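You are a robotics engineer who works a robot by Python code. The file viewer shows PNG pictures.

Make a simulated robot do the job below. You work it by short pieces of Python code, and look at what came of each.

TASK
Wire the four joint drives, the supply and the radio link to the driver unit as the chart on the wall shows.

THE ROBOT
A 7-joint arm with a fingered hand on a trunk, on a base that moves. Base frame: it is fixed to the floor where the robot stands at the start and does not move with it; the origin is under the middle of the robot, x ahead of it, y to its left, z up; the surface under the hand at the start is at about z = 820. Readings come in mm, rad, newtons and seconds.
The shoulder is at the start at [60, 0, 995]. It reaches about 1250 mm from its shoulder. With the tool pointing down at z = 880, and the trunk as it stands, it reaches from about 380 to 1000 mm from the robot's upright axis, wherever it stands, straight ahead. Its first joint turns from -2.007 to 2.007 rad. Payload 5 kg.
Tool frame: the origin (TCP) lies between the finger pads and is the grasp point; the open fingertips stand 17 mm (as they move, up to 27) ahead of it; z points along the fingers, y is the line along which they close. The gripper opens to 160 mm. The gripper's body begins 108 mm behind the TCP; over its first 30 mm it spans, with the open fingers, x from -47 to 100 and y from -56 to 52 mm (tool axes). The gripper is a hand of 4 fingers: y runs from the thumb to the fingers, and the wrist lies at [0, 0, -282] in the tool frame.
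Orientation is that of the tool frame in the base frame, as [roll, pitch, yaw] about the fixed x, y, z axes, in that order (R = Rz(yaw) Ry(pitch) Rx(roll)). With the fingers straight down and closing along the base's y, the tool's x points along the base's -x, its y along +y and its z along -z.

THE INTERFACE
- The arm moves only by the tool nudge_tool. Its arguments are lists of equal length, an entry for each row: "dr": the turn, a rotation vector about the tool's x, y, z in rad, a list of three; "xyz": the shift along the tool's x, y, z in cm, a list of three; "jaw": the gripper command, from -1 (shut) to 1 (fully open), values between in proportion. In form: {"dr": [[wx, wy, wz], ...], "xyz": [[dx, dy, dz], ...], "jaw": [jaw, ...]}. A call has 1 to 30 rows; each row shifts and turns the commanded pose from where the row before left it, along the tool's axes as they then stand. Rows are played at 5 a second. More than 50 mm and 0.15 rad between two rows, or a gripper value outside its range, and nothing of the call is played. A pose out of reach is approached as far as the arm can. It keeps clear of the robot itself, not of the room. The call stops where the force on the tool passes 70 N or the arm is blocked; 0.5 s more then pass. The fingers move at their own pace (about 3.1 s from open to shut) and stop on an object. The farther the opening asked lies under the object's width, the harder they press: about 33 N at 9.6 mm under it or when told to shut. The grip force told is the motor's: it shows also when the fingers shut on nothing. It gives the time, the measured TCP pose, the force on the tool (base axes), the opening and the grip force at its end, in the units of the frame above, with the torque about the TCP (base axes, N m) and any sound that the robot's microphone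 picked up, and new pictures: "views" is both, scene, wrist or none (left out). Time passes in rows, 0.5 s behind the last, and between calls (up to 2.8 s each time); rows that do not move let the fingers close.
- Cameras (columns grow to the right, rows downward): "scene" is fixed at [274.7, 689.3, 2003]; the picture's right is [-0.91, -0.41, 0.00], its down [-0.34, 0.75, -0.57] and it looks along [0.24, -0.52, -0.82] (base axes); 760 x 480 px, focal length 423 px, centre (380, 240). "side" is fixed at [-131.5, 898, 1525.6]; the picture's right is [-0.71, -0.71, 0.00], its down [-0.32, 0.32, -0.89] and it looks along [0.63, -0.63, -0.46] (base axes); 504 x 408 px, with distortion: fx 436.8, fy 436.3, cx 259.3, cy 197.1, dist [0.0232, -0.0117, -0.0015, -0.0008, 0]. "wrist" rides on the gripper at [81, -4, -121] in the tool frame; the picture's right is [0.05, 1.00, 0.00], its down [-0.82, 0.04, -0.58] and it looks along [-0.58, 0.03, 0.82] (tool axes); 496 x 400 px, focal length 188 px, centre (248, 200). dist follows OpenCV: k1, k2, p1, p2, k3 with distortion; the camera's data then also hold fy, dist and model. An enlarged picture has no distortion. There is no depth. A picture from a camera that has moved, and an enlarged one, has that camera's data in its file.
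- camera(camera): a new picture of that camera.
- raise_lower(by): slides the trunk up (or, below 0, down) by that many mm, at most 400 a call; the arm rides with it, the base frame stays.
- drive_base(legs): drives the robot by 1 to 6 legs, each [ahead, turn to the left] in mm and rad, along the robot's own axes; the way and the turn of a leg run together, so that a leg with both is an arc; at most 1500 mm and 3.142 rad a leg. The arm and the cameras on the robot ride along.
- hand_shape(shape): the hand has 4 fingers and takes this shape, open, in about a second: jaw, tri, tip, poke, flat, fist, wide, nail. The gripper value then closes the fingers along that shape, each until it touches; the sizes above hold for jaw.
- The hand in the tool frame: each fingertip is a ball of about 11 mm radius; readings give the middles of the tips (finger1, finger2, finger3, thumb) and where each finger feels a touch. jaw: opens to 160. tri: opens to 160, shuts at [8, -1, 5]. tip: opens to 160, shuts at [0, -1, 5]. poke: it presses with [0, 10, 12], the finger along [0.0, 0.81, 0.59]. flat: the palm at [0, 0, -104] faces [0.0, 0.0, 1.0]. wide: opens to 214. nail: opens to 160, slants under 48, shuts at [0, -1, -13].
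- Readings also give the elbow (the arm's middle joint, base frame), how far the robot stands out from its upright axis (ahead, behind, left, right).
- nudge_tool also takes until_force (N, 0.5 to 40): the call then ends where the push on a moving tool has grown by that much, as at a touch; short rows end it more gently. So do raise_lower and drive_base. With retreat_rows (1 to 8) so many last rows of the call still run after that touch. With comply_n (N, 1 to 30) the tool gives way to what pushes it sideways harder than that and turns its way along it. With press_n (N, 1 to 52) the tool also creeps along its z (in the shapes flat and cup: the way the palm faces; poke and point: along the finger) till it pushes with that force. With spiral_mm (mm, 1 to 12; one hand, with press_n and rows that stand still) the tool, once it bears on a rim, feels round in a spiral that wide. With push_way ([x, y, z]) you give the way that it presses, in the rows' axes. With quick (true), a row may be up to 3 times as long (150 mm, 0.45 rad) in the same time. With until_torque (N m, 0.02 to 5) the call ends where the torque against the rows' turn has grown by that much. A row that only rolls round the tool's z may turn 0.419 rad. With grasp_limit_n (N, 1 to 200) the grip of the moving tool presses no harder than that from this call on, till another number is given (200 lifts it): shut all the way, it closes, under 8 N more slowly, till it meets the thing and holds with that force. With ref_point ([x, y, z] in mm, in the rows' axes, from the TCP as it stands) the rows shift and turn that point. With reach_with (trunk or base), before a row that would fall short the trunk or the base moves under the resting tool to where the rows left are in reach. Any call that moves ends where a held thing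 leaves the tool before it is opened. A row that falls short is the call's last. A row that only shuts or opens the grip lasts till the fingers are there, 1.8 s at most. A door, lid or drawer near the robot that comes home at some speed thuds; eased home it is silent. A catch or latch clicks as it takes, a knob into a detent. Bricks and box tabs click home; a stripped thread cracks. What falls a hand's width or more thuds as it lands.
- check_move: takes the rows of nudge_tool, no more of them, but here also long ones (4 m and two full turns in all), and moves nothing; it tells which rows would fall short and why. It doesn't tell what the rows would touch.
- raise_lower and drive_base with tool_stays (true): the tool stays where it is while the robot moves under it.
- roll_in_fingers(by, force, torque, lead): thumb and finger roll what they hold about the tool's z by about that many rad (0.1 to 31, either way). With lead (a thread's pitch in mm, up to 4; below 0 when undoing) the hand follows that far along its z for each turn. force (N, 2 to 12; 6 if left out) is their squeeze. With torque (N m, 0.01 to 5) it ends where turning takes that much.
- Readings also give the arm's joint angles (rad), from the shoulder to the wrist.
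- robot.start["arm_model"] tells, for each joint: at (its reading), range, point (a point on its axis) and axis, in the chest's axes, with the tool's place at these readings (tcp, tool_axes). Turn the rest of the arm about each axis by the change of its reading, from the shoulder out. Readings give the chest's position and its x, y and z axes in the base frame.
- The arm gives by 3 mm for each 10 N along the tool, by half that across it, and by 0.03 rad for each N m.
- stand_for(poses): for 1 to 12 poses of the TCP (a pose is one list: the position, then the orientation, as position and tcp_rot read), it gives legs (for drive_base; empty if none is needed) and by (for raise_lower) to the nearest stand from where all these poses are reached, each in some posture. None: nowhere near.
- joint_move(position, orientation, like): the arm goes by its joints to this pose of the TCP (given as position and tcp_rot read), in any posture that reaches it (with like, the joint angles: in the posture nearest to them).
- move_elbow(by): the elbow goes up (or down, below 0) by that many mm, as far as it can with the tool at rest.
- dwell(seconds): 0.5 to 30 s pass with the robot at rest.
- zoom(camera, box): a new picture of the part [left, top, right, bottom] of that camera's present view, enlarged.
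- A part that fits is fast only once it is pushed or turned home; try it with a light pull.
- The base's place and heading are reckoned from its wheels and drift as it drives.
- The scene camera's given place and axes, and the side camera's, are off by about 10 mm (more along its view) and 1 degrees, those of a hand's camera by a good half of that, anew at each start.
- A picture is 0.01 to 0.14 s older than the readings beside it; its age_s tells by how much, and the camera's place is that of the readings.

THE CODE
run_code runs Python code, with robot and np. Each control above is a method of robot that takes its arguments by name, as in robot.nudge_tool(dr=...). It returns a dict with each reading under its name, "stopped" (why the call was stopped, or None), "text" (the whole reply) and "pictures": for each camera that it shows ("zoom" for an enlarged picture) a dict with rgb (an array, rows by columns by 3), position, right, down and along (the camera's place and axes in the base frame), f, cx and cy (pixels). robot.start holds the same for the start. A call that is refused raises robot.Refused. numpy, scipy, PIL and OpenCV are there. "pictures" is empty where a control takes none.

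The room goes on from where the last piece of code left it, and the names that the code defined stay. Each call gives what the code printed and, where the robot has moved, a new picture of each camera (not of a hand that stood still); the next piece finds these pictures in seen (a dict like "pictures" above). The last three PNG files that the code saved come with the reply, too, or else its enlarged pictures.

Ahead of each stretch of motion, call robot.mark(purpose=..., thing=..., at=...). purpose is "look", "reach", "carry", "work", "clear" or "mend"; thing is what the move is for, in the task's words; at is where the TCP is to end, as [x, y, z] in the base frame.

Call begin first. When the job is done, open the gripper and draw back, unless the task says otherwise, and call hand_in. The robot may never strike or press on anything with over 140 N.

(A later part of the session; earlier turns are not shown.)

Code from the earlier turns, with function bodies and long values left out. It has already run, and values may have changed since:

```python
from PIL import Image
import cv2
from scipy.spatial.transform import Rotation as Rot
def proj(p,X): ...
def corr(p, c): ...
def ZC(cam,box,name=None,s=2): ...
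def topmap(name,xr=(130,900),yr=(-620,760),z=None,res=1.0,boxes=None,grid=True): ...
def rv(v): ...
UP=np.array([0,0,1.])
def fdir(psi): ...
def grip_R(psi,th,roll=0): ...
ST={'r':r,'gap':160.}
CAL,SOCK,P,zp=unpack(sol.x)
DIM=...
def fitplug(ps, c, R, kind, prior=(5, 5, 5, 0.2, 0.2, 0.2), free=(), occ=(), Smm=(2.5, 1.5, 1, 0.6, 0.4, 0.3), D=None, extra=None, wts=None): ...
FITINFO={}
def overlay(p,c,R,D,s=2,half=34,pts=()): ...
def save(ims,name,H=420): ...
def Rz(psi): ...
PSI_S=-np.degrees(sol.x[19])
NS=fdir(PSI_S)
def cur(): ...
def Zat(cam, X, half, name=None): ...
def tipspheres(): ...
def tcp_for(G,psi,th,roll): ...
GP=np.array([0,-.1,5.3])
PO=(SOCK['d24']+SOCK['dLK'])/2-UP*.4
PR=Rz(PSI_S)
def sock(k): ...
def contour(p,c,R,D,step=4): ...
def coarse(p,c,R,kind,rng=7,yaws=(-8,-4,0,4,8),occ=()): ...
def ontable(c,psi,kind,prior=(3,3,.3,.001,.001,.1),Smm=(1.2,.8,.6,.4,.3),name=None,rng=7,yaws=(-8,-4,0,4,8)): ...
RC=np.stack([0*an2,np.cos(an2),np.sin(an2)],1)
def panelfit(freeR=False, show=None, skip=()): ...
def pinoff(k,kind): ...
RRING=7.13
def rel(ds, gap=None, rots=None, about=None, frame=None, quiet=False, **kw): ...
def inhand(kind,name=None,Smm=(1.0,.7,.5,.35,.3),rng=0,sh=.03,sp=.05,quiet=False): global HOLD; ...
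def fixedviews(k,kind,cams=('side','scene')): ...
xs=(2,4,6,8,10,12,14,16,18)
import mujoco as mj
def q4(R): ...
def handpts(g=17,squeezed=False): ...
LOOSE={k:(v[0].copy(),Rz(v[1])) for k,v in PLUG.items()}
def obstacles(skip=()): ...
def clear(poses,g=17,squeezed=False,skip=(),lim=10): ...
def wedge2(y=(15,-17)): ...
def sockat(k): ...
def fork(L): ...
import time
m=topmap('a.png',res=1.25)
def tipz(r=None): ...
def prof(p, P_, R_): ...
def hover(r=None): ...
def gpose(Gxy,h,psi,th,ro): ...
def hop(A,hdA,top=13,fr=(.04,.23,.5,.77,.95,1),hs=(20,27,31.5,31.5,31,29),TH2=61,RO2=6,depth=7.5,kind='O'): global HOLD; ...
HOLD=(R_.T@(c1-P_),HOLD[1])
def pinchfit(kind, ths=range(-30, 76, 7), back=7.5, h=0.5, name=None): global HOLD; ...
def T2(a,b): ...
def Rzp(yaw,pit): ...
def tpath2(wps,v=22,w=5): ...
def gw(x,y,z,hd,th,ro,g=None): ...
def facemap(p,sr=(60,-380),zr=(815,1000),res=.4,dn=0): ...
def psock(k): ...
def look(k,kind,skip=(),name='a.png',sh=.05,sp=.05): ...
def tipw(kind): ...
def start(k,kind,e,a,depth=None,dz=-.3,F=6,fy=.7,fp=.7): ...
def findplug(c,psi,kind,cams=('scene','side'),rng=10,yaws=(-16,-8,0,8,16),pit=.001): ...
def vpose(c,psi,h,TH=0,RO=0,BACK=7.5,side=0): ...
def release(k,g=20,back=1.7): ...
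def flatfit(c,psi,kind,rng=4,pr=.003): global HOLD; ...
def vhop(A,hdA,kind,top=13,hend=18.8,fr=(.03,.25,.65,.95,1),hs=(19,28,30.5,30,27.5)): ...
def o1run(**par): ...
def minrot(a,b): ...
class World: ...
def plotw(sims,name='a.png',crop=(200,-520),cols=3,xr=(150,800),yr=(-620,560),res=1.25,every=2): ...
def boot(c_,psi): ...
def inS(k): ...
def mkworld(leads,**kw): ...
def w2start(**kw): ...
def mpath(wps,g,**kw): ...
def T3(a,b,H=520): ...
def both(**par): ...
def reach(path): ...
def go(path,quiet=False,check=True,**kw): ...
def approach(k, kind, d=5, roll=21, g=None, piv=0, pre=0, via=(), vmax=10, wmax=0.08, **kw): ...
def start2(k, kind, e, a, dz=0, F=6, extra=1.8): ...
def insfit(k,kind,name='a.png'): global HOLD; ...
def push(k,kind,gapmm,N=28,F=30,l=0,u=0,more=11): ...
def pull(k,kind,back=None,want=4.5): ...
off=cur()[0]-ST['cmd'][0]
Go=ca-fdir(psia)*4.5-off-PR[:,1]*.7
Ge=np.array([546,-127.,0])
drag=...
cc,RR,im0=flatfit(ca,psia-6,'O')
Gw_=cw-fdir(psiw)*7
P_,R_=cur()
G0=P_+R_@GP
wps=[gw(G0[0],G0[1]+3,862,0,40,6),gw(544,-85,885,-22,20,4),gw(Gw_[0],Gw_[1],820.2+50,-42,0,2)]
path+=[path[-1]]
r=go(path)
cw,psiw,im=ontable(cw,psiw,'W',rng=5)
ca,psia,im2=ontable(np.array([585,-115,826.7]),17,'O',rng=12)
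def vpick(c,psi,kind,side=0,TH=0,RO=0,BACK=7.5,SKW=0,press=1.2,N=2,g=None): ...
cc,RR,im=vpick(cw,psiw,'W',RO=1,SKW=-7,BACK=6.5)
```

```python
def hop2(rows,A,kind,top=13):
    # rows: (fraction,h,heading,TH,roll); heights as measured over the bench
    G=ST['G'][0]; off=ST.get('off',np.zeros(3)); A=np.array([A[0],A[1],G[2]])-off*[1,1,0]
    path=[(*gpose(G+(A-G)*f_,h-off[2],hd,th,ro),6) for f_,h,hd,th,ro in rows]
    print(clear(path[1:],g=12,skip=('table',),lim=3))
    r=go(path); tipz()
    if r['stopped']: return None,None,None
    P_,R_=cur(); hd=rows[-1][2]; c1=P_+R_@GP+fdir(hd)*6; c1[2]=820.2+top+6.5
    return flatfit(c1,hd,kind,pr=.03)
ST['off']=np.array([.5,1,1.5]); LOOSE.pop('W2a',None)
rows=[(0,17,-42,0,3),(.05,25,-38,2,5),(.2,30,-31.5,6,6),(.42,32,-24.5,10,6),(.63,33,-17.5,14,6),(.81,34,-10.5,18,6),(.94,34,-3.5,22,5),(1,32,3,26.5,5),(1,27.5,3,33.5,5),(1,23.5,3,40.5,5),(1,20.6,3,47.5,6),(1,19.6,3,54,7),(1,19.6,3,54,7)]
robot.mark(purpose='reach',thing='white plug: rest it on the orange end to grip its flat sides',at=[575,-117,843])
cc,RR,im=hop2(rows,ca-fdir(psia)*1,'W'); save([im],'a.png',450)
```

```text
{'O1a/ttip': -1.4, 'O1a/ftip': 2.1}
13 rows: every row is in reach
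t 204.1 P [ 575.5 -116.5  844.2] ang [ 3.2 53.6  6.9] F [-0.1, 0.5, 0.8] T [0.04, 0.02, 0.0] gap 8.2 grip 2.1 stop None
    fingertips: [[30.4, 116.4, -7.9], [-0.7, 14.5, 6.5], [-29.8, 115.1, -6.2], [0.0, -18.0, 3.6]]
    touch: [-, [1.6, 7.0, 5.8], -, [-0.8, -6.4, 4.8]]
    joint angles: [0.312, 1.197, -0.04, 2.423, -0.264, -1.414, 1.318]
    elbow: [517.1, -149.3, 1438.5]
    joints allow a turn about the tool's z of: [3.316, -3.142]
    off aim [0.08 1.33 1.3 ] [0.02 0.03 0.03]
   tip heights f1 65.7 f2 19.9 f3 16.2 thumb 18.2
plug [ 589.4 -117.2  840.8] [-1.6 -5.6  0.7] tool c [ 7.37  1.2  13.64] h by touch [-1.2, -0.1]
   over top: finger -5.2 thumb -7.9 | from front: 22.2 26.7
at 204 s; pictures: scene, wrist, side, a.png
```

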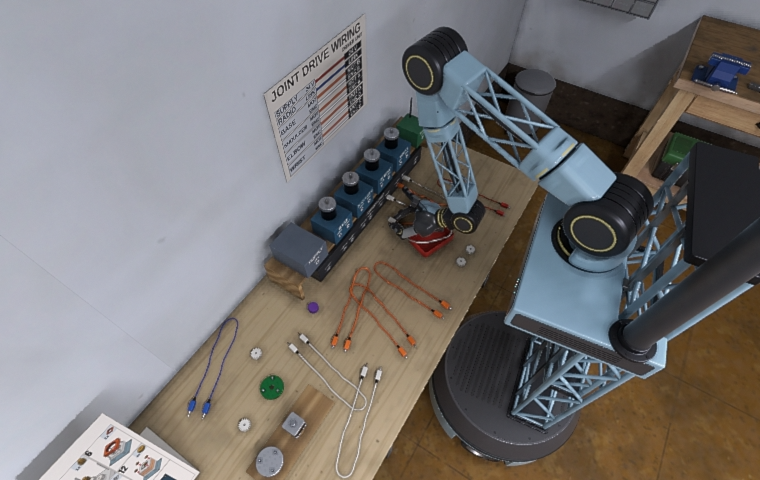

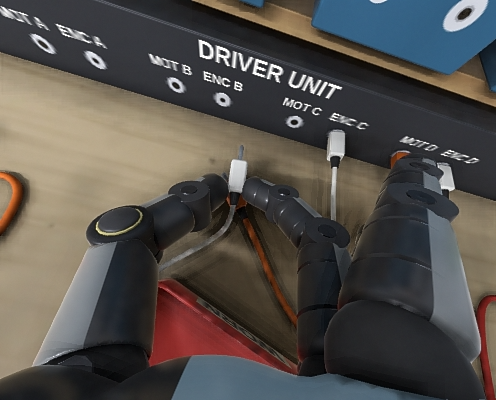

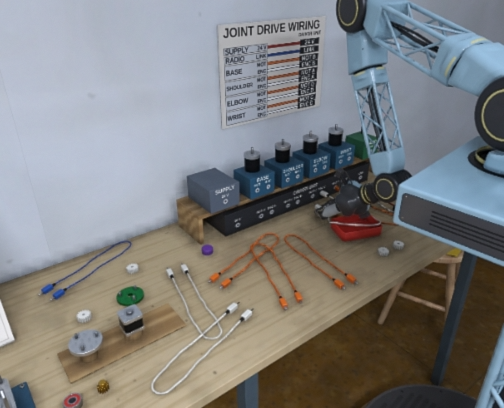

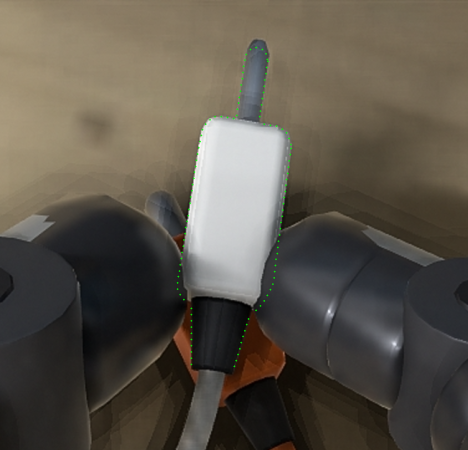

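```python
ps2=ZC('side',[295,185,400,265]); pc=ZC('scene',[385,205,475,285]); save([ps2['rgb'],pc['rgb']],'b.png',560)
m=topmap(None,xr=(300,620),yr=(-260,100),z=852,res=.5,boxes=[[370,190,490,300]])
Image.fromarray(m).save('a.png')
s0=corr(robot.start['pictures']['scene'],CAL['scene'])
xs=np.arange(620,300,-.5); ys=np.arange(100,-260,-.5); G_=np.stack(np.meshgrid(xs,ys,indexing='ij')+(np.full((len(xs),len(ys)),852.),),-1)
uv=(proj(s0,G_)-.5).astype(np.float32); m0=cv2.remap(s0['rgb'],uv[...,0],uv[...,1],cv2.INTER_CUBIC)
Image.fromarray(np.hstack([m0,m])).save('a.png')
```

```text
Traceback (most recent call last):
  File "code142", line 2, in <module>
    m=topmap(None,xr=(300,620),yr=(-260,100),z=852,res=.5,boxes=[[370,190,490,300]])
  File "code12", line 18, in topmap
    v=int((xr[1]-x)/res); out[v,::4]=(0,255,255); cv2.putText(out,str(x),(2,v-2),0,.45,(0,255,255),1)
                          ~~~^^^^^^^
IndexError: index 640 is out of bounds for axis 0 with size 640
at 205 s; pictures: b.png
```

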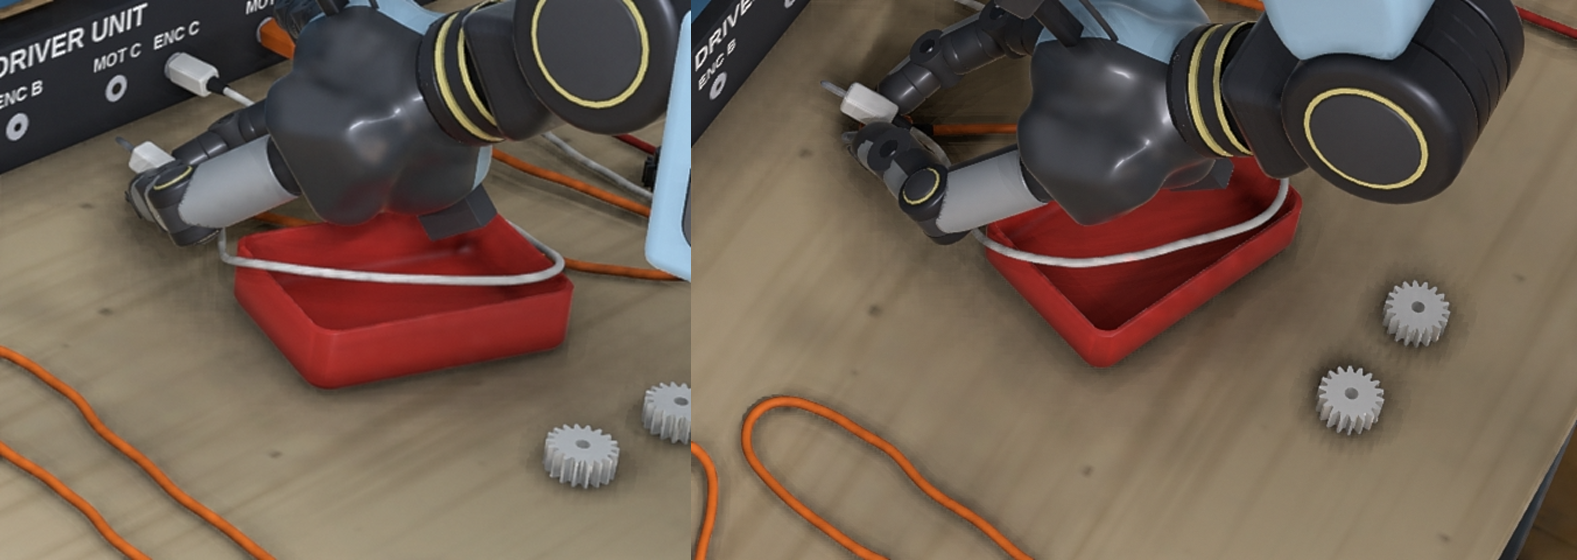

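```python
def warp(p,xr,yr,z,res):
    xs=np.arange(xr[1],xr[0],-res); ys=np.arange(yr[1],yr[0],-res); G_=np.stack(np.meshgrid(xs,ys,indexing='ij')+(np.full((len(xs),len(ys)),float(z)),),-1)
    uv=(proj(p,G_)-.5).astype(np.float32); m=cv2.remap(p['rgb'],uv[...,0],uv[...,1],cv2.INTER_CUBIC)
    for x in range(-(-xr[0]//50)*50,xr[1],50):
        v=min(int((xr[1]-x)/res),len(m)-1); m[v,::5]=(0,255,255); cv2.putText(m,str(x),(2,v-2),0,.45,(0,255,255),1)
    for y in range(-(-yr[0]//50)*50,yr[1],50):
        u=min(int((yr[1]-y)/res),m.shape[1]-1); m[::5,u]=(0,255,255); cv2.putText(m,str(y),(u+2,12),0,.45,(0,255,255),1)
    return m
s0=corr(robot.start['pictures']['scene'],CAL['scene'])
XR,YR=(340,580),(-200,50)
Image.fromarray(np.hstack([warp(s0,XR,YR,852,.45),warp(pc,XR,YR,852,.45),warp(ps2,XR,YR,852,.45)])).save('a.png')
```

```text
at 205 s; pictures: a.png
```

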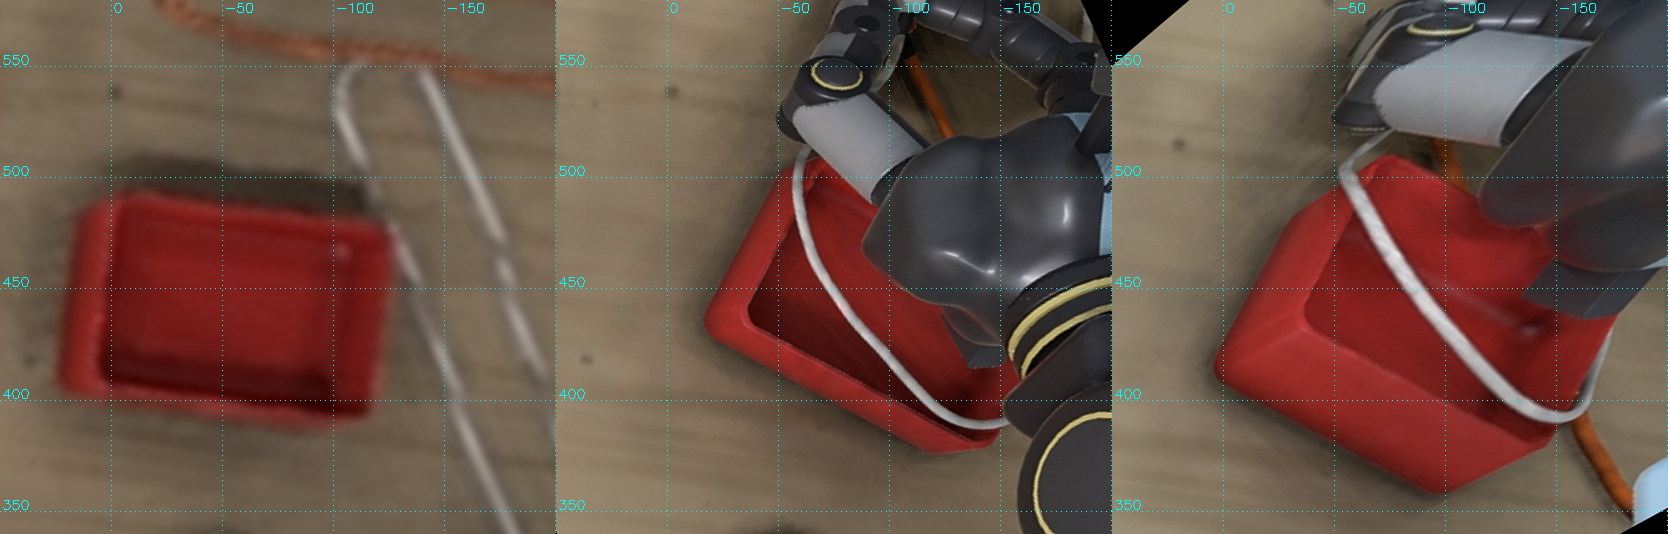

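```python
TRAY0=(443,-60,-7.0); TRAY=(445,-108.5,46,64,32); TRAYR=Rz(-26)
_obst=obstacles
def obstacles(skip=()):
    return [(b[0],b[1],TRAYR,b[3]) if b[0]=='tray' else b for b in _obst(skip)]
_mk=mkworld
def mkworld(leads,**kw):
    W=_mk(leads,**{**dict(k=.005,mp=.006,c=.002),**kw}); W.m.geom('tray').quat[:]=q4(TRAYR); W.m.geom_sameframe[W.m.geom('tray').id]=0; mj.mj_forward(W.m,W.d); return W
W0=mkworld(['W2'])
W0.put('W2',Rz(-2),[(566,-117,841),(540,-100,840),(510,-58,852),(470,-62,857),(428,-88,857),(388,-128,857),(386,-158,856),(428,-176,847),(500,-182,839),(560,-192,841),boot(inS('dEC')[0],PSI_S)],Rz(PSI_S))
W0.fix('W2b',*inS('dEC')); W0.fix('W2a'); W0.step(400); W0.hits={}
S=sock('WE'); c0=(589,-117,841,-2,0); c1=(630,-125,853,-8,-5)
V={'a':[c0,c1,(600,-150,930,-8,0),(575,-240,975,-10,0),(*(S-NS*45),-8,0),(*(S-NS*13),-8,0)],
   'b':[c0,c1,(590,-140,980,-8,0),(560,-230,1040,-20,0),(*(S-NS*55+UP*10),-8,0),(*(S-NS*13),-8,0)]}
sims=[(W0,'now')]
for k,w in V.items():
    W=fork(W0); W.run('W2a',tpath2(w,v=18)); W.report(['W2a'],k); sims.append((W,k))
plotw(sims,crop=(100,-450))
```

```text
a W2a [ 617 -326  938] [-8 -1  0] {'tray': 0.084}
b W2a [ 617 -326  938] [-8 -1  0] {'tray': 0.026}
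at 205 s; pictures: a.png
```

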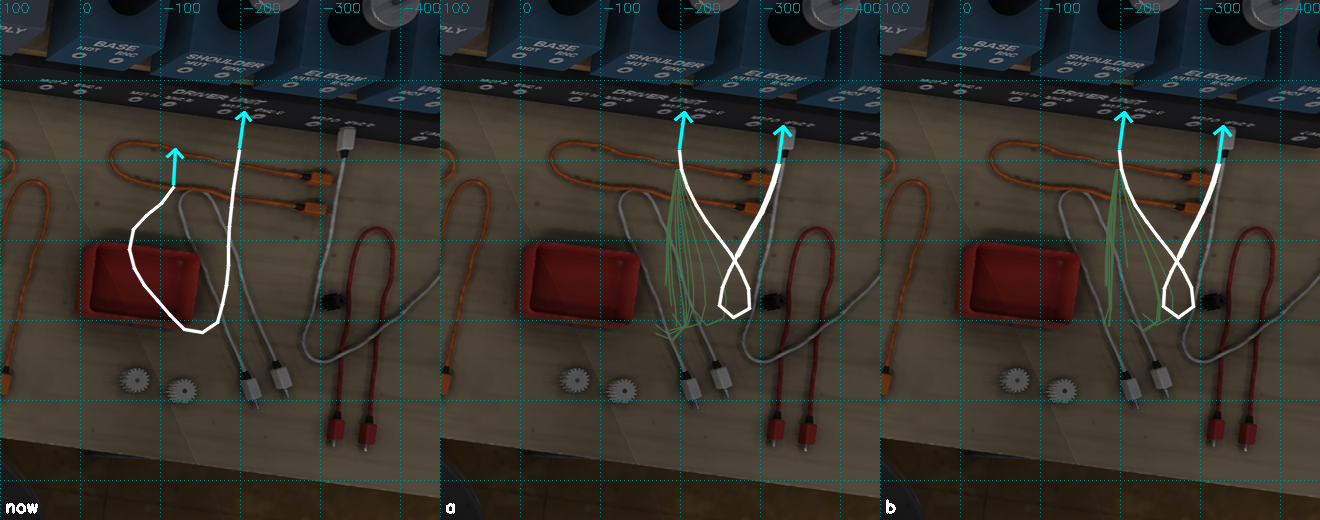

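```python
def PP(d,s,z): return PO-NS*d+PR[:,1]*s+UP*(z-PO[2])
def pg(d,s,z,hd,th,ro,off=None):
    G=PP(d,s,z)-(ST['off'] if off is None else off); return tcp_for(G,hd,th,ro),grip_R(hd,th,ro)
P_,R_=cur(); Gn=P_+R_@GP; print(PR.T@(Gn-PO)); panelfit(); ST['off']=(P_-ST['cmd'][0])-(ST['pan'][0]-PO)
robot.mark(purpose='mend',thing='white plug: seat it further back in the pinch',at=[622,-126,858])
path=[(*pg(*w),6) for w in ((77,.5,846,1,54,9),(67,.5,848.5,-3,54,12),(54,.5,848.5,-6.5,54,14),(44,.5,848.5,-8,54,14),(39,.5,848.5,-8,54,14),(36.5,-1,851,-8,54,14),(34.2,-2.5,853.5,-8,54,14),(34.2,-2.5,853.5,-8,54,14))]
print(clear(path,g=12,skip=('O1a',),lim=4))
r=go(path); cc,RR,im=pinchfit('W',ths=range(42,72,6),back=8); save([im],'a.png',450); print(PR.T@(cc+RR[:,0]*27-ST['pan'][0]))
```

```text
[-80.735    1.1105  -4.8292]
panel shift [-1.41 -1.74 -0.3 ] turn [-0.02 -0.06 -0.12] R 7.15 EE:35/0.05 dMA:48/0.03 dEA:48/0.04 dMB:48/0.04 dEB:48/0.04 dMC:48/0.03
{'tray/tMCP': 3.8}
8 rows: every row is in reach
t 206.2 P [ 617.8 -126.9  855.8] ang [-7.9 53.7 13.7] F [-0.4, 1.0, -0.3] T [0.0, -0.02, 0.02] gap 8.0 grip 1.8 stop None
    fingertips: [[30.4, 116.4, -7.9], [0.3, 12.3, 5.8], [-29.8, 115.1, -6.2], [0.2, -16.6, 4.5]]
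    touch: [-, [0.1, 7.4, 6.3], -, [0.2, -5.4, 5.0]]
    joint angles: [0.237, 1.15, 0.066, 2.372, 0.119, -1.344, 1.258]
    elbow: [519.5, -110.5, 1463.9]
    joints allow a turn about the tool's z of: [3.142, -3.491]
    off aim [0.31 2.72 0.3 ] [ 0.33 -0.01 -0.03]
score 0.49 plug [ 630.4 -128.3  851.8] ypr [ -3.4  -6.6 -12.9] th_eff 46.5 skew 2.9 [ 4.4  0.3 12.2]
   over top: finger -5.2 thumb -4.4 | from front: 21.2 21.1
[ 0.7355  0.4624 10.7508]
at 206 s; pictures: scene, wrist, side, a.png
```

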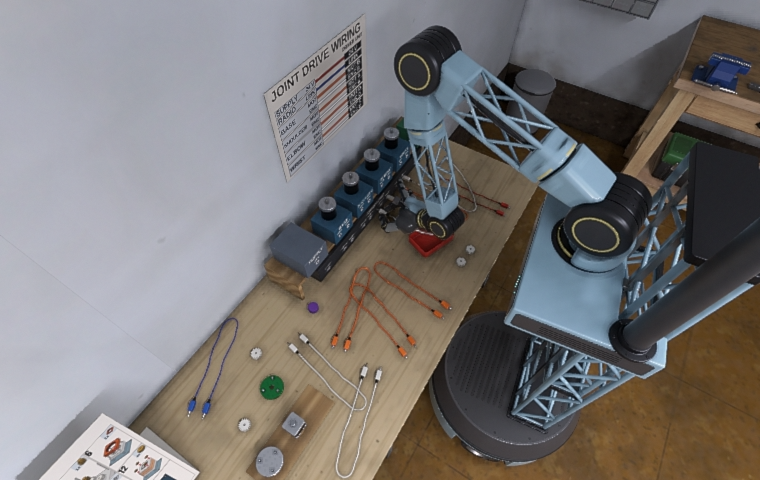

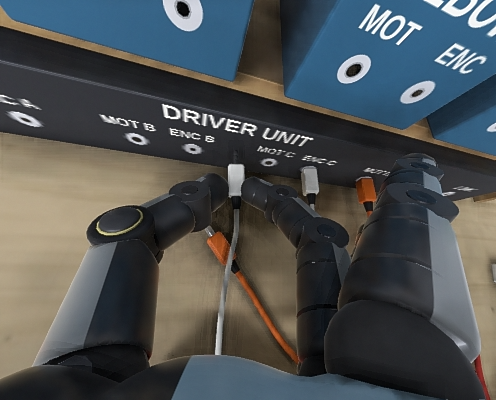

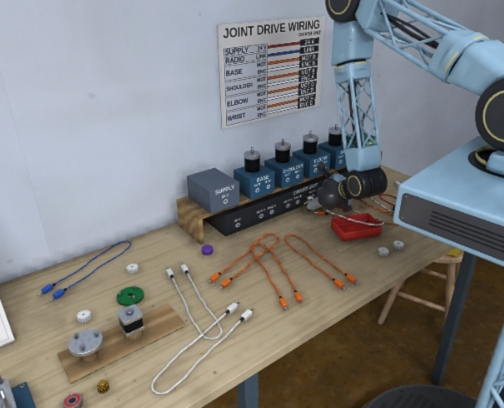

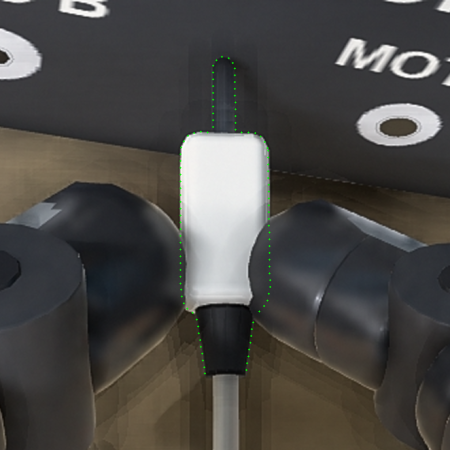

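```python
robot.mark(purpose='carry',thing='white lead, plug for WRIST ENC',at=sockat('WE'))
ST['still']=False
def gwp(d,s,z,hd,th,ro): return gw(*PP(d,s,z),hd,th,ro)
r=approach('WE','W',d=9,roll=30,g=0,pre=2,via=[gwp(50,-8,880,-8,52,16),gwp(62,-60,950,-10,48,22),gwp(62,-150,965,-10,47,28)],vmax=22,grasp_limit_n=10)
e,a=look('WE','W',sp=.1)
```

```text
{} psi -11.3 th 48.2
18 rows: every row is in reach
t 211.1 P [ 582.6 -316.6  943.2] ang [-11.   47.9  30.2] F [-0.5, -0.3, -0.5] T [0.01, -0.01, 0.0] gap 6.3 grip 9.6 stop None
    fingertips: [[30.2, 101.3, 2.4], [0.2, 12.6, 6.2], [-30.6, 95.0, 4.8], [0.1, -15.5, 4.7]]
    touch: [-, [0.1, 6.6, 6.7], -, [0.4, -5.7, 4.6]]
    joint angles: [0.354, 0.92, -0.148, 2.407, 0.08, -1.115, 1.068]
    elbow: [454.5, -152.3, 1564.2]
    joints allow a turn about the tool's z of: [3.665, -3.665]
    off aim [ 0.3   0.83 -0.36] [-0.15  0.14  0.08]
plug [ 593.9 -323.4  938.5] ypr [ -6.2  -6.1 -27.7] | tool c [ 5.57  0.51 12.24] tip [26.15 -0.06 29.7 ] th_eff 40.3 skew 1.2
panel shift [-0.97 -1.47 -0.83] turn [-0.05 -0.03 -0.03] R 7.12 EE:48/0.02 WM:48/0.02 RAD:48/0.02 dLK:0/9.00
WE pin tip: in -9.18 left 1.62 up 3.93 | yaw 1.7 pitch(up) 6.1
at 213 s; pictures: scene, wrist, side, a.png
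```

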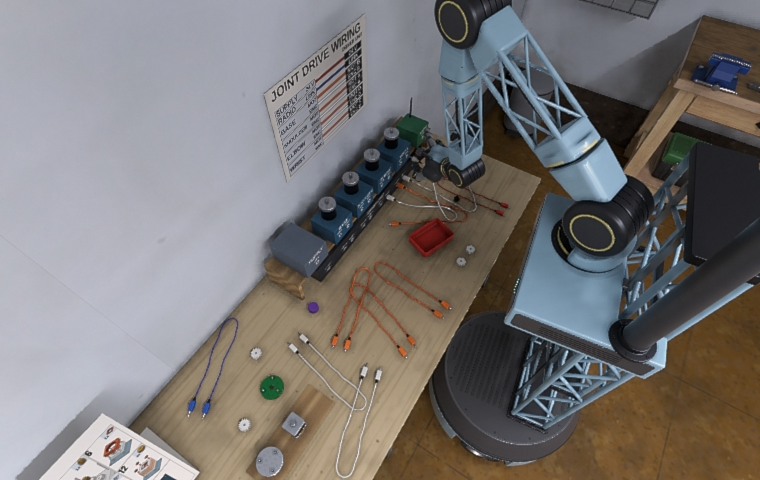

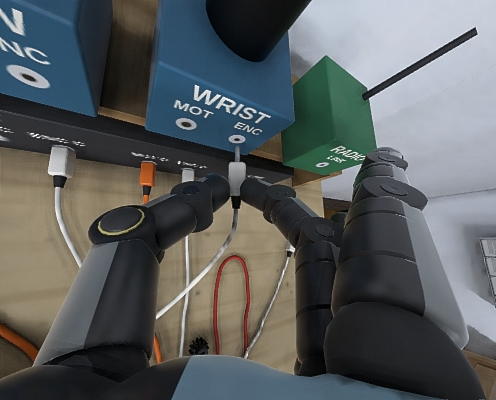

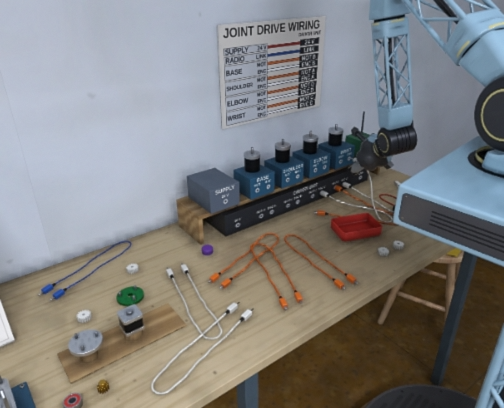

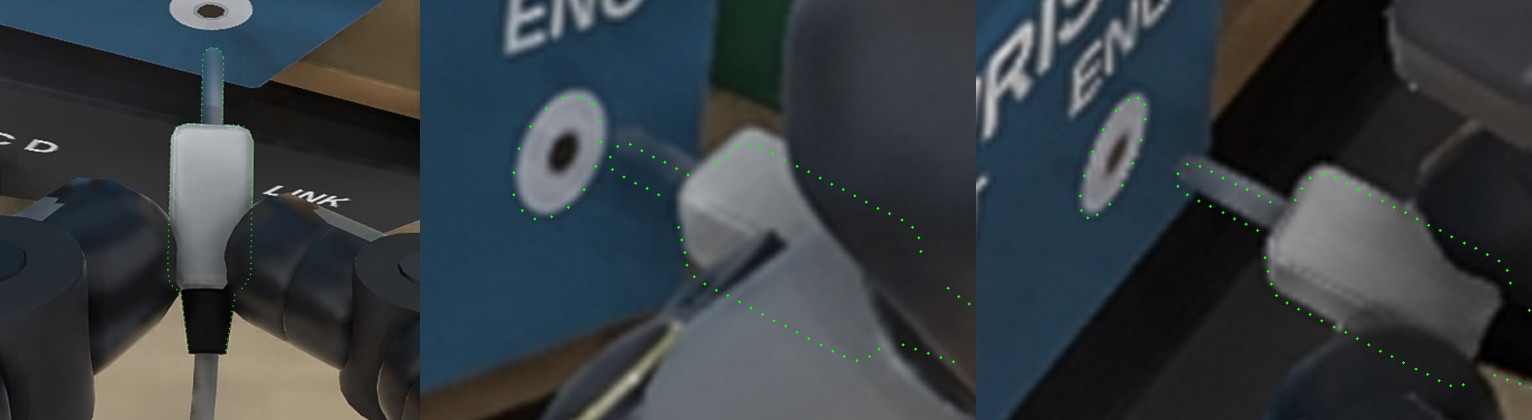

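```python
def topan(p):
    O,Rp=ST['pan']; Q=Rp@PR.T; q=dict(p); q['position']=O+Q@(p['position']-PO)
    for a in ('right','down','along'): q[a]=Q@p[a]
    return q
def allspheres():
    P_,R_=cur(); nm,X,r_=handpts(6,True); m=np.ones(len(nm),bool); m[1::2]=False
    return tipspheres()+[(P_+R_@x,rr+2) for x,rr,n_ in zip(X[m],r_[m],nm[m]) if n_ not in ('ftip','ttip','tnail')]
def jointfit(k,kind,cams=('side','scene'),name='a.png',skip=(),pf=True):
    global HOLD
    if pf: panelfit(skip=(k,)+tuple(skip))
    P_,R_=cur(); cc,RR,_=inhand(kind,rng=2,sh=.4,sp=.1,quiet=True)
    pw_=Zat('wrist',cc,36); ps=[pw_]+[topan(Zat(cam,sock(k)-NS*18,26)) for cam in cams]; occ=allspheres()
    v=(cc-pw_['position']); v/=np.linalg.norm(v)
    # search along the wrist camera's line of sight, then refine
    best=None
    for t in (-2,0,2):
        c1,R1,_=fitplug(ps,cc+v*t,RR,kind,prior=(2,2,2,.04,.08,.08),occ=occ,Smm=(1.6,1.1,.7,.5,.4),wts=[1]+[1.3]*len(cams))
        sc_=0
        for p,C,E,wg,sc in FITINFO['obs']: sc_+=(wg*np.exp(-(np.abs(((C[:,4:6]-E)*C[:,6:8]).sum(1))/sc/.3)**2)).sum()
        if best is None or sc_>best[0]: best=(sc_,c1,R1,[int((o[3]>.2).sum()) for o in FITINFO['obs']],FITINFO['sd'][:3])
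    _,c1,R1,n,sd=best; HOLD=(R_.T@(c1-P_),R_.T@R1); ax=HOLD[1][:,0]
    print('joint fit moved',(PR.T@(c1-cc)).round(2),'pts',n,'sd',sd.round(2),'th_eff %.1f skew %.1f'%(np.degrees(np.arctan2(ax[2],ax[0])),np.degrees(np.arcsin(-ax[1])))); wedge2()
    e,a=pinoff(k,kind); save([overlay(pw_,c1,R1,DIM[kind])]+fixedviews(k,kind,cams),name,420); return e,a
e,a=jointfit('WE','W')
```

```text
panel shift [-0.98 -1.47 -0.79] turn [-0.07 -0.03 -0.03] R 7.12 EE:48/0.02 WM:48/0.02 RAD:48/0.02 dLK:0/9.00
joint fit moved [-0.73  0.99  1.93] pts [137, 25, 49] sd [0.07 0.09 0.14] th_eff 27.3 skew 1.5
   over top: finger -7.9 thumb -8.0 | from front: 22.0 22.1
WE pin tip: in -11.40 left 6.90 up 13.65 | yaw 8.8 pitch(up) 17.1
at 219 s; pictures: a.png
```

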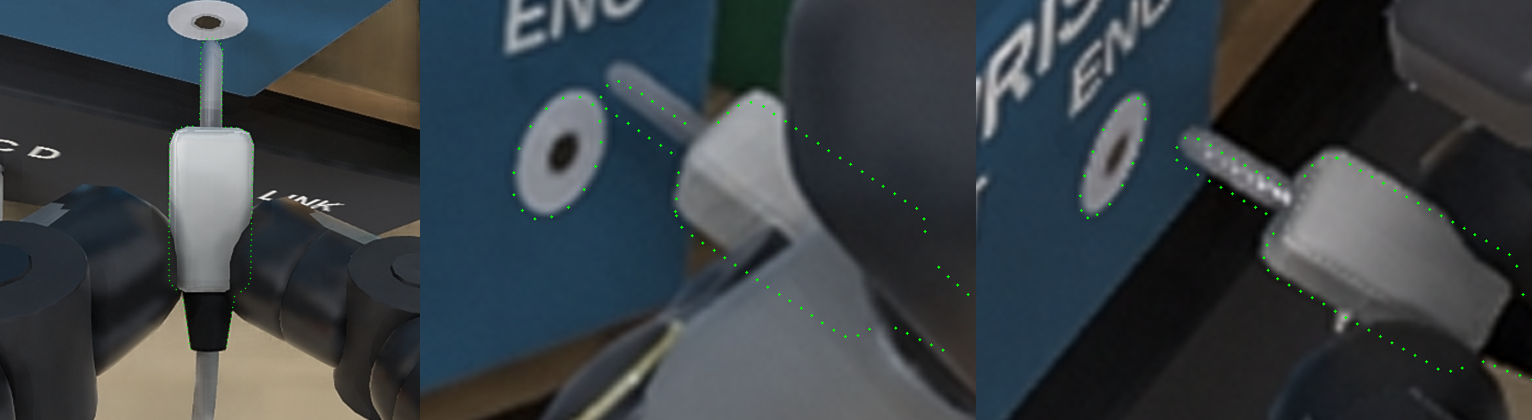

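```python
def jointfit(k,kind,cams=('side','scene'),name='a.png',skip=(),pf=True,ts=(0,)):
    global HOLD
    if pf: panelfit(skip=(k,)+tuple(skip))
    P_,R_=cur(); c0=P_+R_@HOLD[0]; R0=R_@HOLD[1]
    pw_=Zat('wrist',c0,36); raw=[Zat(cam,sock(k)-NS*18,26) for cam in cams]; ps=[pw_]+[topan(p) for p in raw]; occ=allspheres(); Gw=P_+R_@np.array([0,-.3,5.3])
    best=None
    for dp in (-10,0,10):
        Q=rv(R_[:,1]*np.radians(dp)); c1=Gw+Q@(c0-Gw); R1=Q@R0; h0=(Gw-c1)@R1[:,2]
        c1,R1=coarse(pw_,c1,R1,kind,rng=2,occ=occ,yaws=(-3,0,3))
        c1,R1,_=fitplug([pw_],c1,R1,kind,prior=(2,2,2,.03,.1,.1),occ=occ,Smm=(1,.6,.4),extra=lambda c,R: np.array([((Gw-c)@R[:,2]-h0)/.2]))
        c1,R1,_=fitplug(ps,c1,R1,kind,prior=(2,2,2,.04,.08,.08),occ=occ,Smm=(1.6,1.1,.7,.5,.4),wts=[1]+[1.3]*len(cams))
        sc_=sum((wg*np.exp(-(np.abs(((C[:,4:6]-E)*C[:,6:8]).sum(1))/sc/.3)**2)).sum() for p,C,E,wg,sc in FITINFO['obs'])
        if best is None or sc_>best[0]: best=(sc_,c1,R1,[int((o[3]>.2).sum()) for o in FITINFO['obs']])
    _,c1,R1,n=best; HOLD=(R_.T@(c1-P_),R_.T@R1); ax=HOLD[1][:,0]
    print('pts',n,'th_eff %.1f skew %.1f'%(np.degrees(np.arctan2(ax[2],ax[0])),np.degrees(np.arcsin(-ax[1]))),end=''); wedge2()
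    e,a=pinoff(k,kind); ims=[overlay(pw_,c1,R1,DIM[kind])]
    for p in ps[1:]:
        s=5; im=cv2.resize(p['rgb'],None,fx=s,fy=s,interpolation=cv2.INTER_CUBIC)
        for X in list(proj(p,psock(k)+RC[::3]@PR.T*RRING))+list(contour(p,c1,R1,DIM[kind],step=2.5)[:,4:6]): cv2.circle(im,(int(X[0]*s),int(X[1]*s)),1,(0,255,0),-1)
        u,v=(proj(p,psock(k))*s).astype(int); ims.append(im[max(0,v-150):v+250,max(0,u-130):u+400])
    if name: save(ims,name,420)
    return e,a
r=go([(*ST['cmd'],0)]*2,grasp_limit_n=22,quiet=True); print(r['t'],r['finger_force'],r['fingertips'])
e,a=jointfit('WE','W',pf=False,name='a.png')
e,a=jointfit('WE','W',pf=False,name='b.png')
```

```text
222.8 21.8 [[29.3, 103.8, 0.2], [-0.1, 11.4, 5.8], [-30.1, 95.8, 3.7], [-0.1, -14.4, 3.2]]
pts [140, 31, 41] th_eff 13.4 skew 0.2   over top: finger -7.8 thumb -8.0 | from front: 22.6 22.9
WE pin tip: in -14.93 left 10.82 up 20.88 | yaw 16.0 pitch(up) 29.3
pts [126, 31, 40] th_eff 9.7 skew 0.4   over top: finger -6.1 thumb -7.3 | from front: 22.9 23.1
WE pin tip: in -15.43 left 11.37 up 21.77 | yaw 18.8 pitch(up) 32.2
at 226 s; pictures: scene, wrist, side, a.png, b.png
```

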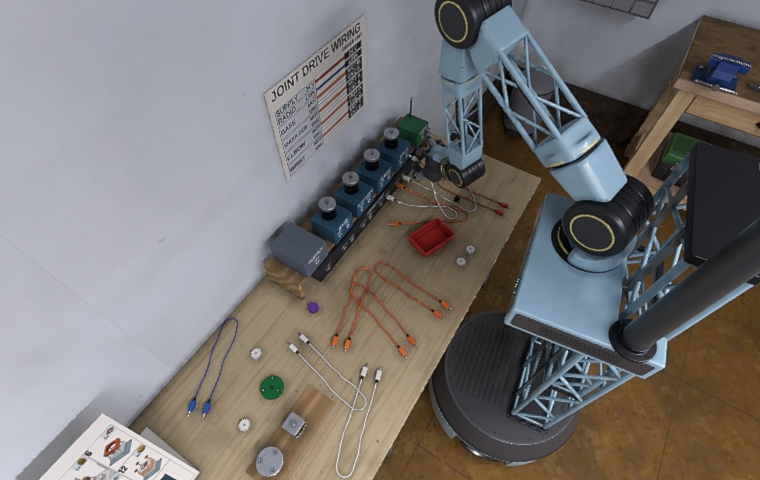

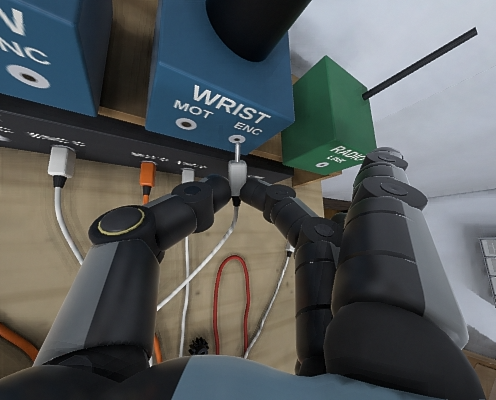

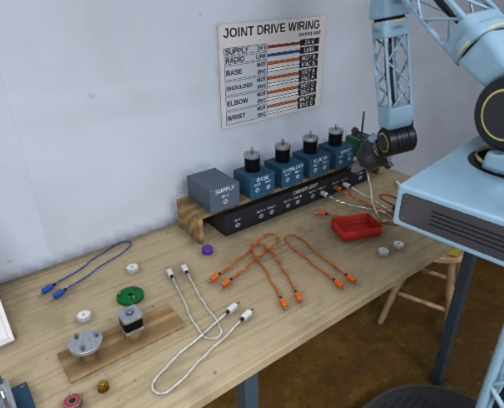

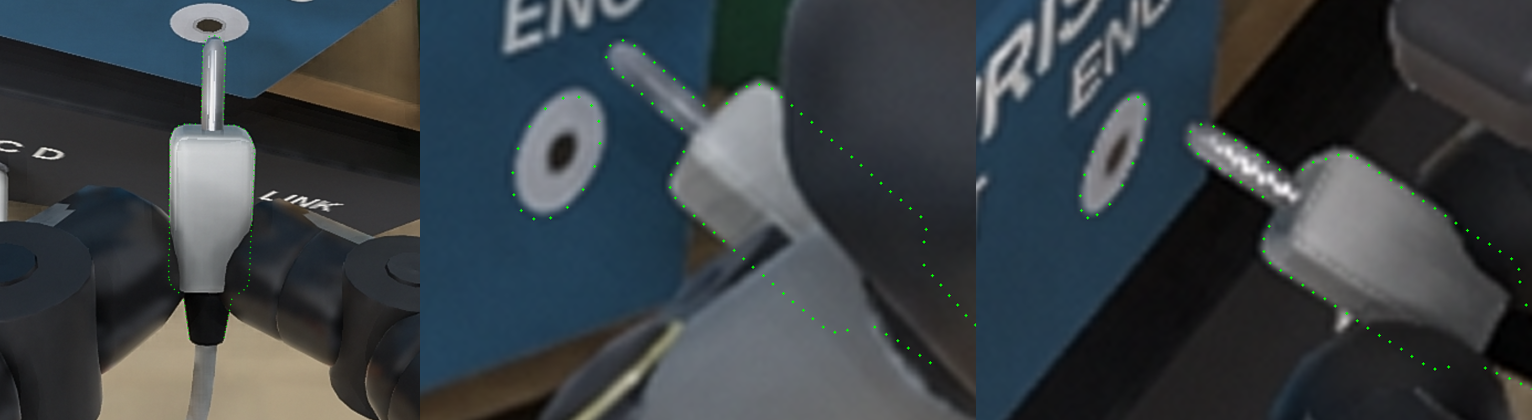

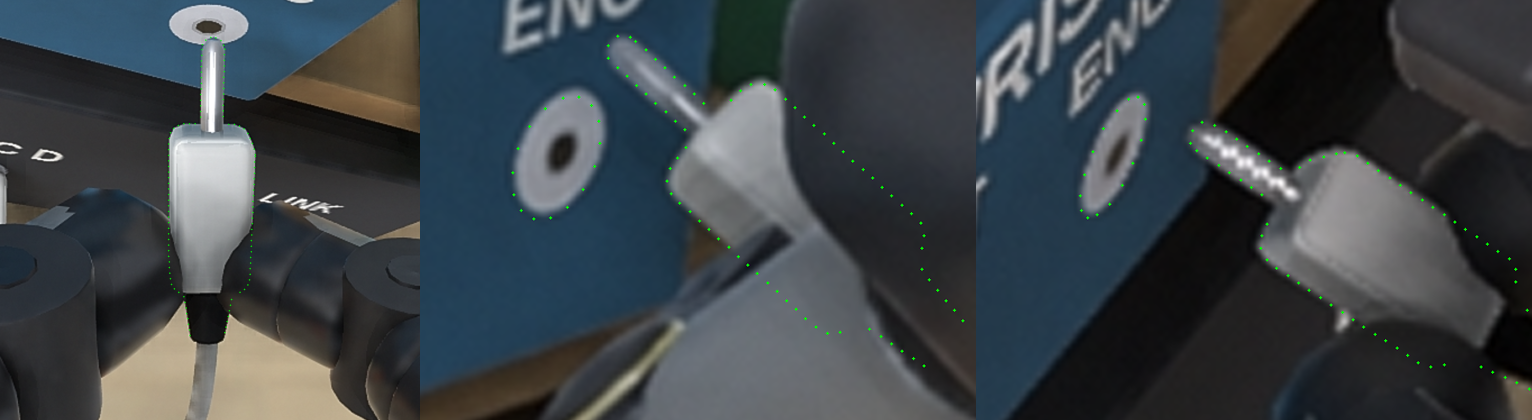

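```python
def obstacles(skip=()):
    B=[(b[0],b[1],TRAYR,b[3]) if b[0]=='tray' else b for b in _obst(skip) if b[0] not in ('panel','motors')]
    bx=lambda nm,d0,d1,s0,s1,z0,z1: (nm,PP(-(d0+d1)/2,(s0+s1)/2,(z0+z1)/2),PR,np.array([(d1-d0)/2,abs(s1-s0)/2,(z1-z0)/2]))
    B+=[bx('driver',0,110,-319,319,820,892),bx('shelf',10,150,-393,393,903,915),bx('radio',0,75,-355,-275,914.5,984),bx('supply',0,110,262,368,914.5,998),bx('antenna',40,55,-345,-325,984,1085)]
    for s_ in (180,60,-60,-180):
        B+=[bx('module',0,92,s_-46,s_+46,914.5,984),('motor',PP(-46,s_,1022),None,np.array([25,40]))]
    return [b for b in B if b[0] not in skip]
def inplane(k,d,v,ro):
    ro=np.radians(ro); return sock(k)-NS*d+v*(UP*np.cos(ro)+PR[:,1]*np.sin(ro))
for ro in (30,45,60):
  for TH_,p_ in ((30,25),(22,17),(15,10)):
    G=inplane('WE',36*np.cos(np.radians(p_)),-36*np.sin(np.radians(p_)),ro)
    print(ro,TH_,clear([(tcp_for(G,-8,TH_,ro),grip_R(-8,TH_,ro))],g=6,squeezed=True,lim=10))
im=facemap(ZC('side',[255,105,385,210]),zr=(900,1090),dn=46); Image.fromarray(im).save('a.png')
```

```text
30 30 {'radio/f1': -2.1}
30 22 {'radio/f1': -1.9}
30 15 {'radio/f1': -1.8, 'motor/cam': 8.4}
45 30 {}
45 22 {}
45 15 {'motor/cam': 6.0}
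60 30 {'module/cam': 9.2}
60 22 {'module/cam': -2.3, 'motor/cam': 9.3}
60 15 {'module/cam': -3.0, 'motor/cam': -6.3}
Traceback (most recent call last):
  File "code149", line 14, in <module>
    im=facemap(ZC('side',[255,105,385,210]),zr=(900,1090),dn=46); Image.fromarray(im).save('a.png')
  File "code104", line 6, in facemap
    v=int((zr[1]-z)/res); im[v,::5]=(0,255,255); cv2.putText(im,str(z),(2,v-2),0,.45,(0,255,255),1)
                          ~~^^^^^^^
IndexError: index 675 is out of bounds for axis 0 with size 475
at 229 s; pictures: 743_zoom.png
```

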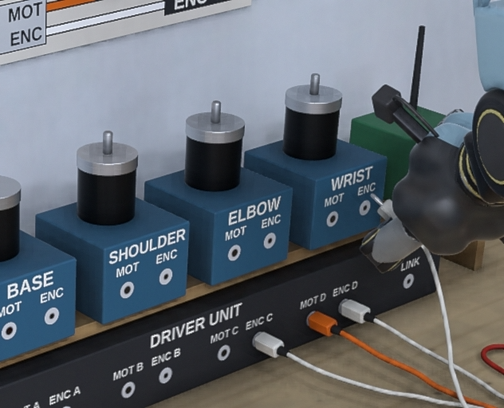

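```python
GPv=np.array([0,-.3,5.3])
def theff(): ax=HOLD[1][:,0]; return np.degrees(np.arctan2(ax[2],ax[0]))
def pivot(deg):
    # turn the held plug nose-up about the pinch axis (th_eff falls)
    global HOLD
    Q=rv(np.array([0,np.radians(deg),0])); HOLD=(GPv+Q@(HOLD[0]-GPv),Q@HOLD[1])
def quickfit(kind,dps=(0,)):
    global HOLD
    P_,R_=cur(); c0=P_+R_@HOLD[0]; R0=R_@HOLD[1]; p=Zat('wrist',c0,36); t0=time.time(); occ=tipspheres(); Gw=P_+R_@GPv; h0=(Gw-c0)@R0[:,2]; best=None
    for dp in dps:
        Q=rv(R_[:,1]*np.radians(dp)); c1,R1,_=fitplug([p],Gw+Q@(c0-Gw),Q@R0,kind,prior=(2,2,2,.03,.12,.1),occ=occ,Smm=(1.3,.8,.5,.35),extra=lambda c,R: np.array([((Gw-c)@R[:,2]-h0)/.1]))
        _,C,E,wg,sc=FITINFO['obs'][0]; s_=(wg*np.exp(-(np.abs(((C[:,4:6]-E)*C[:,6:8]).sum(1))/sc/.2)**2)).sum()/len(C)
        if best is None or s_>best[0]: best=(s_,c1,R1)
    HOLD=(R_.T@(best[1]-P_),R_.T@best[2]); print('quick: score %.2f th_eff %.1f'%(best[0],theff()),end=''); wedge2(); return t0,(p,best[1],best[2])
def tipgoal(k,kind,d,v,p_,ro):
    # hand pose: pinch axis parallel to the face, plug p_ deg nose-up in the pivot plane, tip at (d,v)
    O,Rp=ST['pan']; hd=PSI_S; R=grip_R(hd,theff()+p_,ro); T=inplane(k,d,v,ro)+(psock(k)-sock(k))
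    return T-R@(HOLD[0]+HOLD[1][:,0]*(13+DIM[kind]['lp'])),R
def lerp(A,B,n,g,ease=True):
    w=Rot.from_matrix(A[1].T@B[1]).as_rotvec(); f=np.arange(1,n+1)/n
    if ease and n>2: f=.5*f+.5*np.sin(f*np.pi/2)
    return [(A[0]+(B[0]-A[0])*x,A[1]@rv(w*x),g) for x in f]
pivot(5); off=cur()[0]-ST['cmd'][0]
t0,ov=quickfit('W',dps=(-3,3)); pivot(.7*(time.time()-t0+2.6))
A=tipgoal('WE','W',3,-.6,20,42); A=(A[0]-off,A[1]); path=lerp(ST['cmd'],A,6,0)
print(clear(path[3:],g=6,squeezed=True,lim=6),'TH',theff()+20)
r=go(path,check=False,quiet=True,grasp_limit_n=12)
r=rel([[1.5,0,0],[3,0,0],[4.5,0,0],[6,0,0],[7.5,0,0]],until_force=2.5)
e,a=jointfit('WE','W')
```

```text
quick: score 0.68 th_eff 3.3   over top: finger -6.2 thumb -7.2 | from front: 24.0 24.2
{} TH 21.087698309044818
t 235.7 P [ 592.4 -328.5  931.9] ang [-7.5 20.7 42.1] F [0.0, -0.7, -0.3] T [0.03, -0.01, 0.0] gap 5.3 grip 11.9 stop stopped in row 4: the force on the tool changed by as much as was asked; the commanded pose now lies on the row's line, as far along as the tool got
    fingertips: [[30.3, 102.0, 2.2], [-0.2, 12.4, 6.2], [-29.9, 92.9, 3.2], [0.5, -14.8, 2.8]]
    touch: [-, [0.1, 8.9, 5.9], -, [0.3, -4.8, 4.0]]
    joint angles: [-0.028, 0.918, -0.358, 2.217, 0.819, -0.557, 0.602]
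    elbow: [480.5, -2.4, 1569.6]
    joints allow a turn about the tool's z of: [3.84, -5.236]
    stopped in row 4: the force on the tool changed by as much as was asked; the commanded pose now lies on the row's line, as far along as the tool got
    F panel [ 0.1 -0.7 -0.3]
panel shift [ 0.   -1.63 -1.39] turn [ 0.14  0.17 -0.54] R 7.13 WM:38/0.18 RAD:39/0.18 dLK:27/0.18
pts [135, 1, 0] th_eff -0.5 skew -1.2   over top: finger -4.1 thumb -5.6 | from front: 23.5 24.2
WE pin tip: in -0.51 left -0.09 up -1.07 | yaw 14.7 pitch(up) 16.6
at 237 s; pictures: scene, wrist, side, a.png
```

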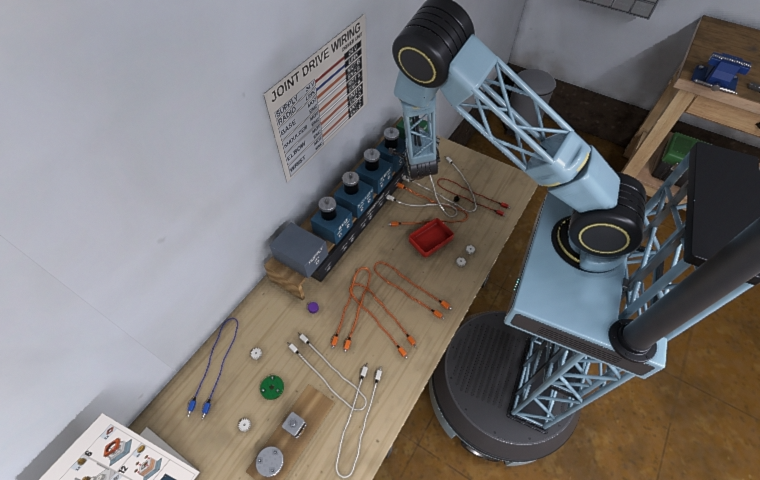

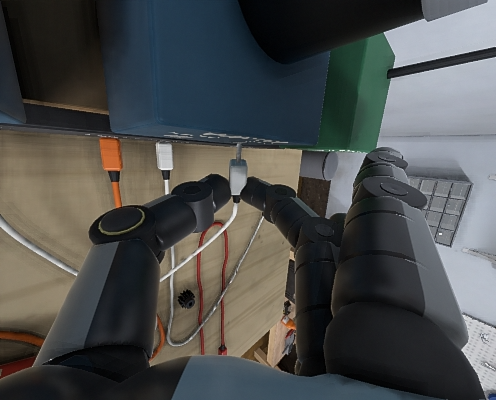

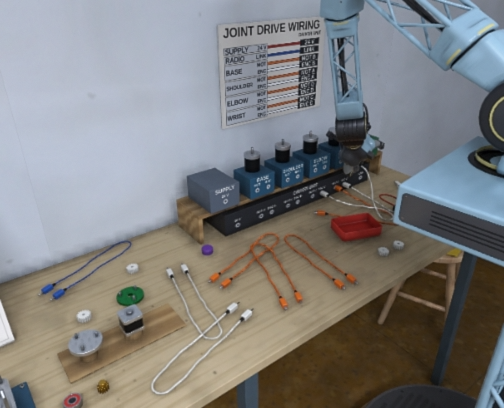

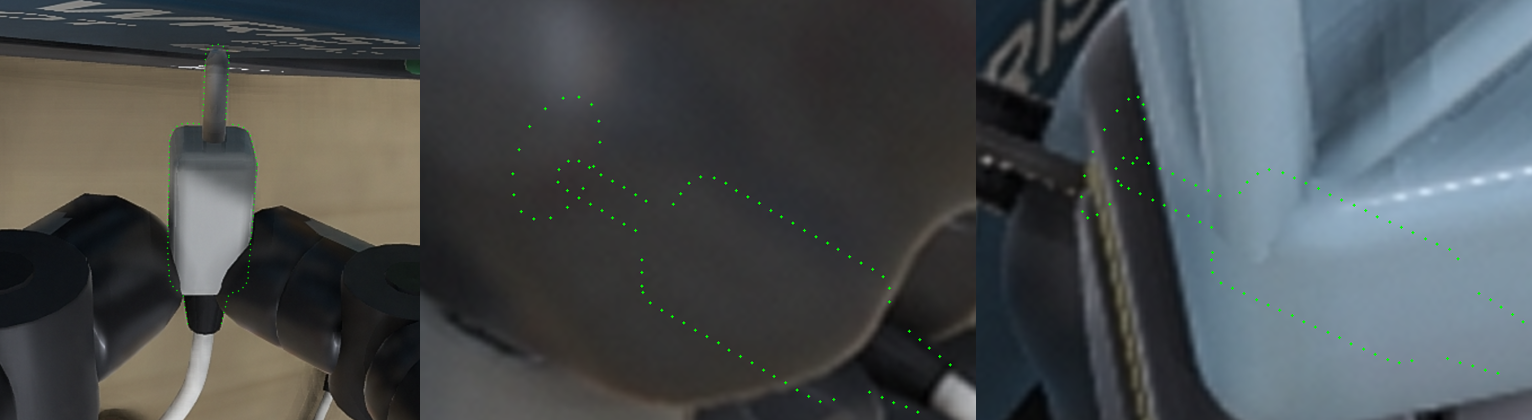

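```python
import inspect,time
S=sock('WE')
pw=robot.camera(camera='wrist')['pictures']['wrist']; psn=robot.camera(camera='scene')['pictures']['scene']; psd=robot.camera(camera='side')['pictures']['side']
from PIL import Image
Image.fromarray(cv2.resize(pw['rgb'],None,fx=2,fy=2,interpolation=cv2.INTER_CUBIC)).save('w.png')
Image.fromarray(cv2.resize(psn['rgb'],None,fx=2,fy=2,interpolation=cv2.INTER_CUBIC)).save('s.png')
p=Zat('wrist',S,40)
Image.fromarray(cv2.resize(p['rgb'],None,fx=2,fy=2,interpolation=cv2.INTER_CUBIC)).save('z.png')
```

```text
at 242 s; pictures: w.png, s.png, z.png
```

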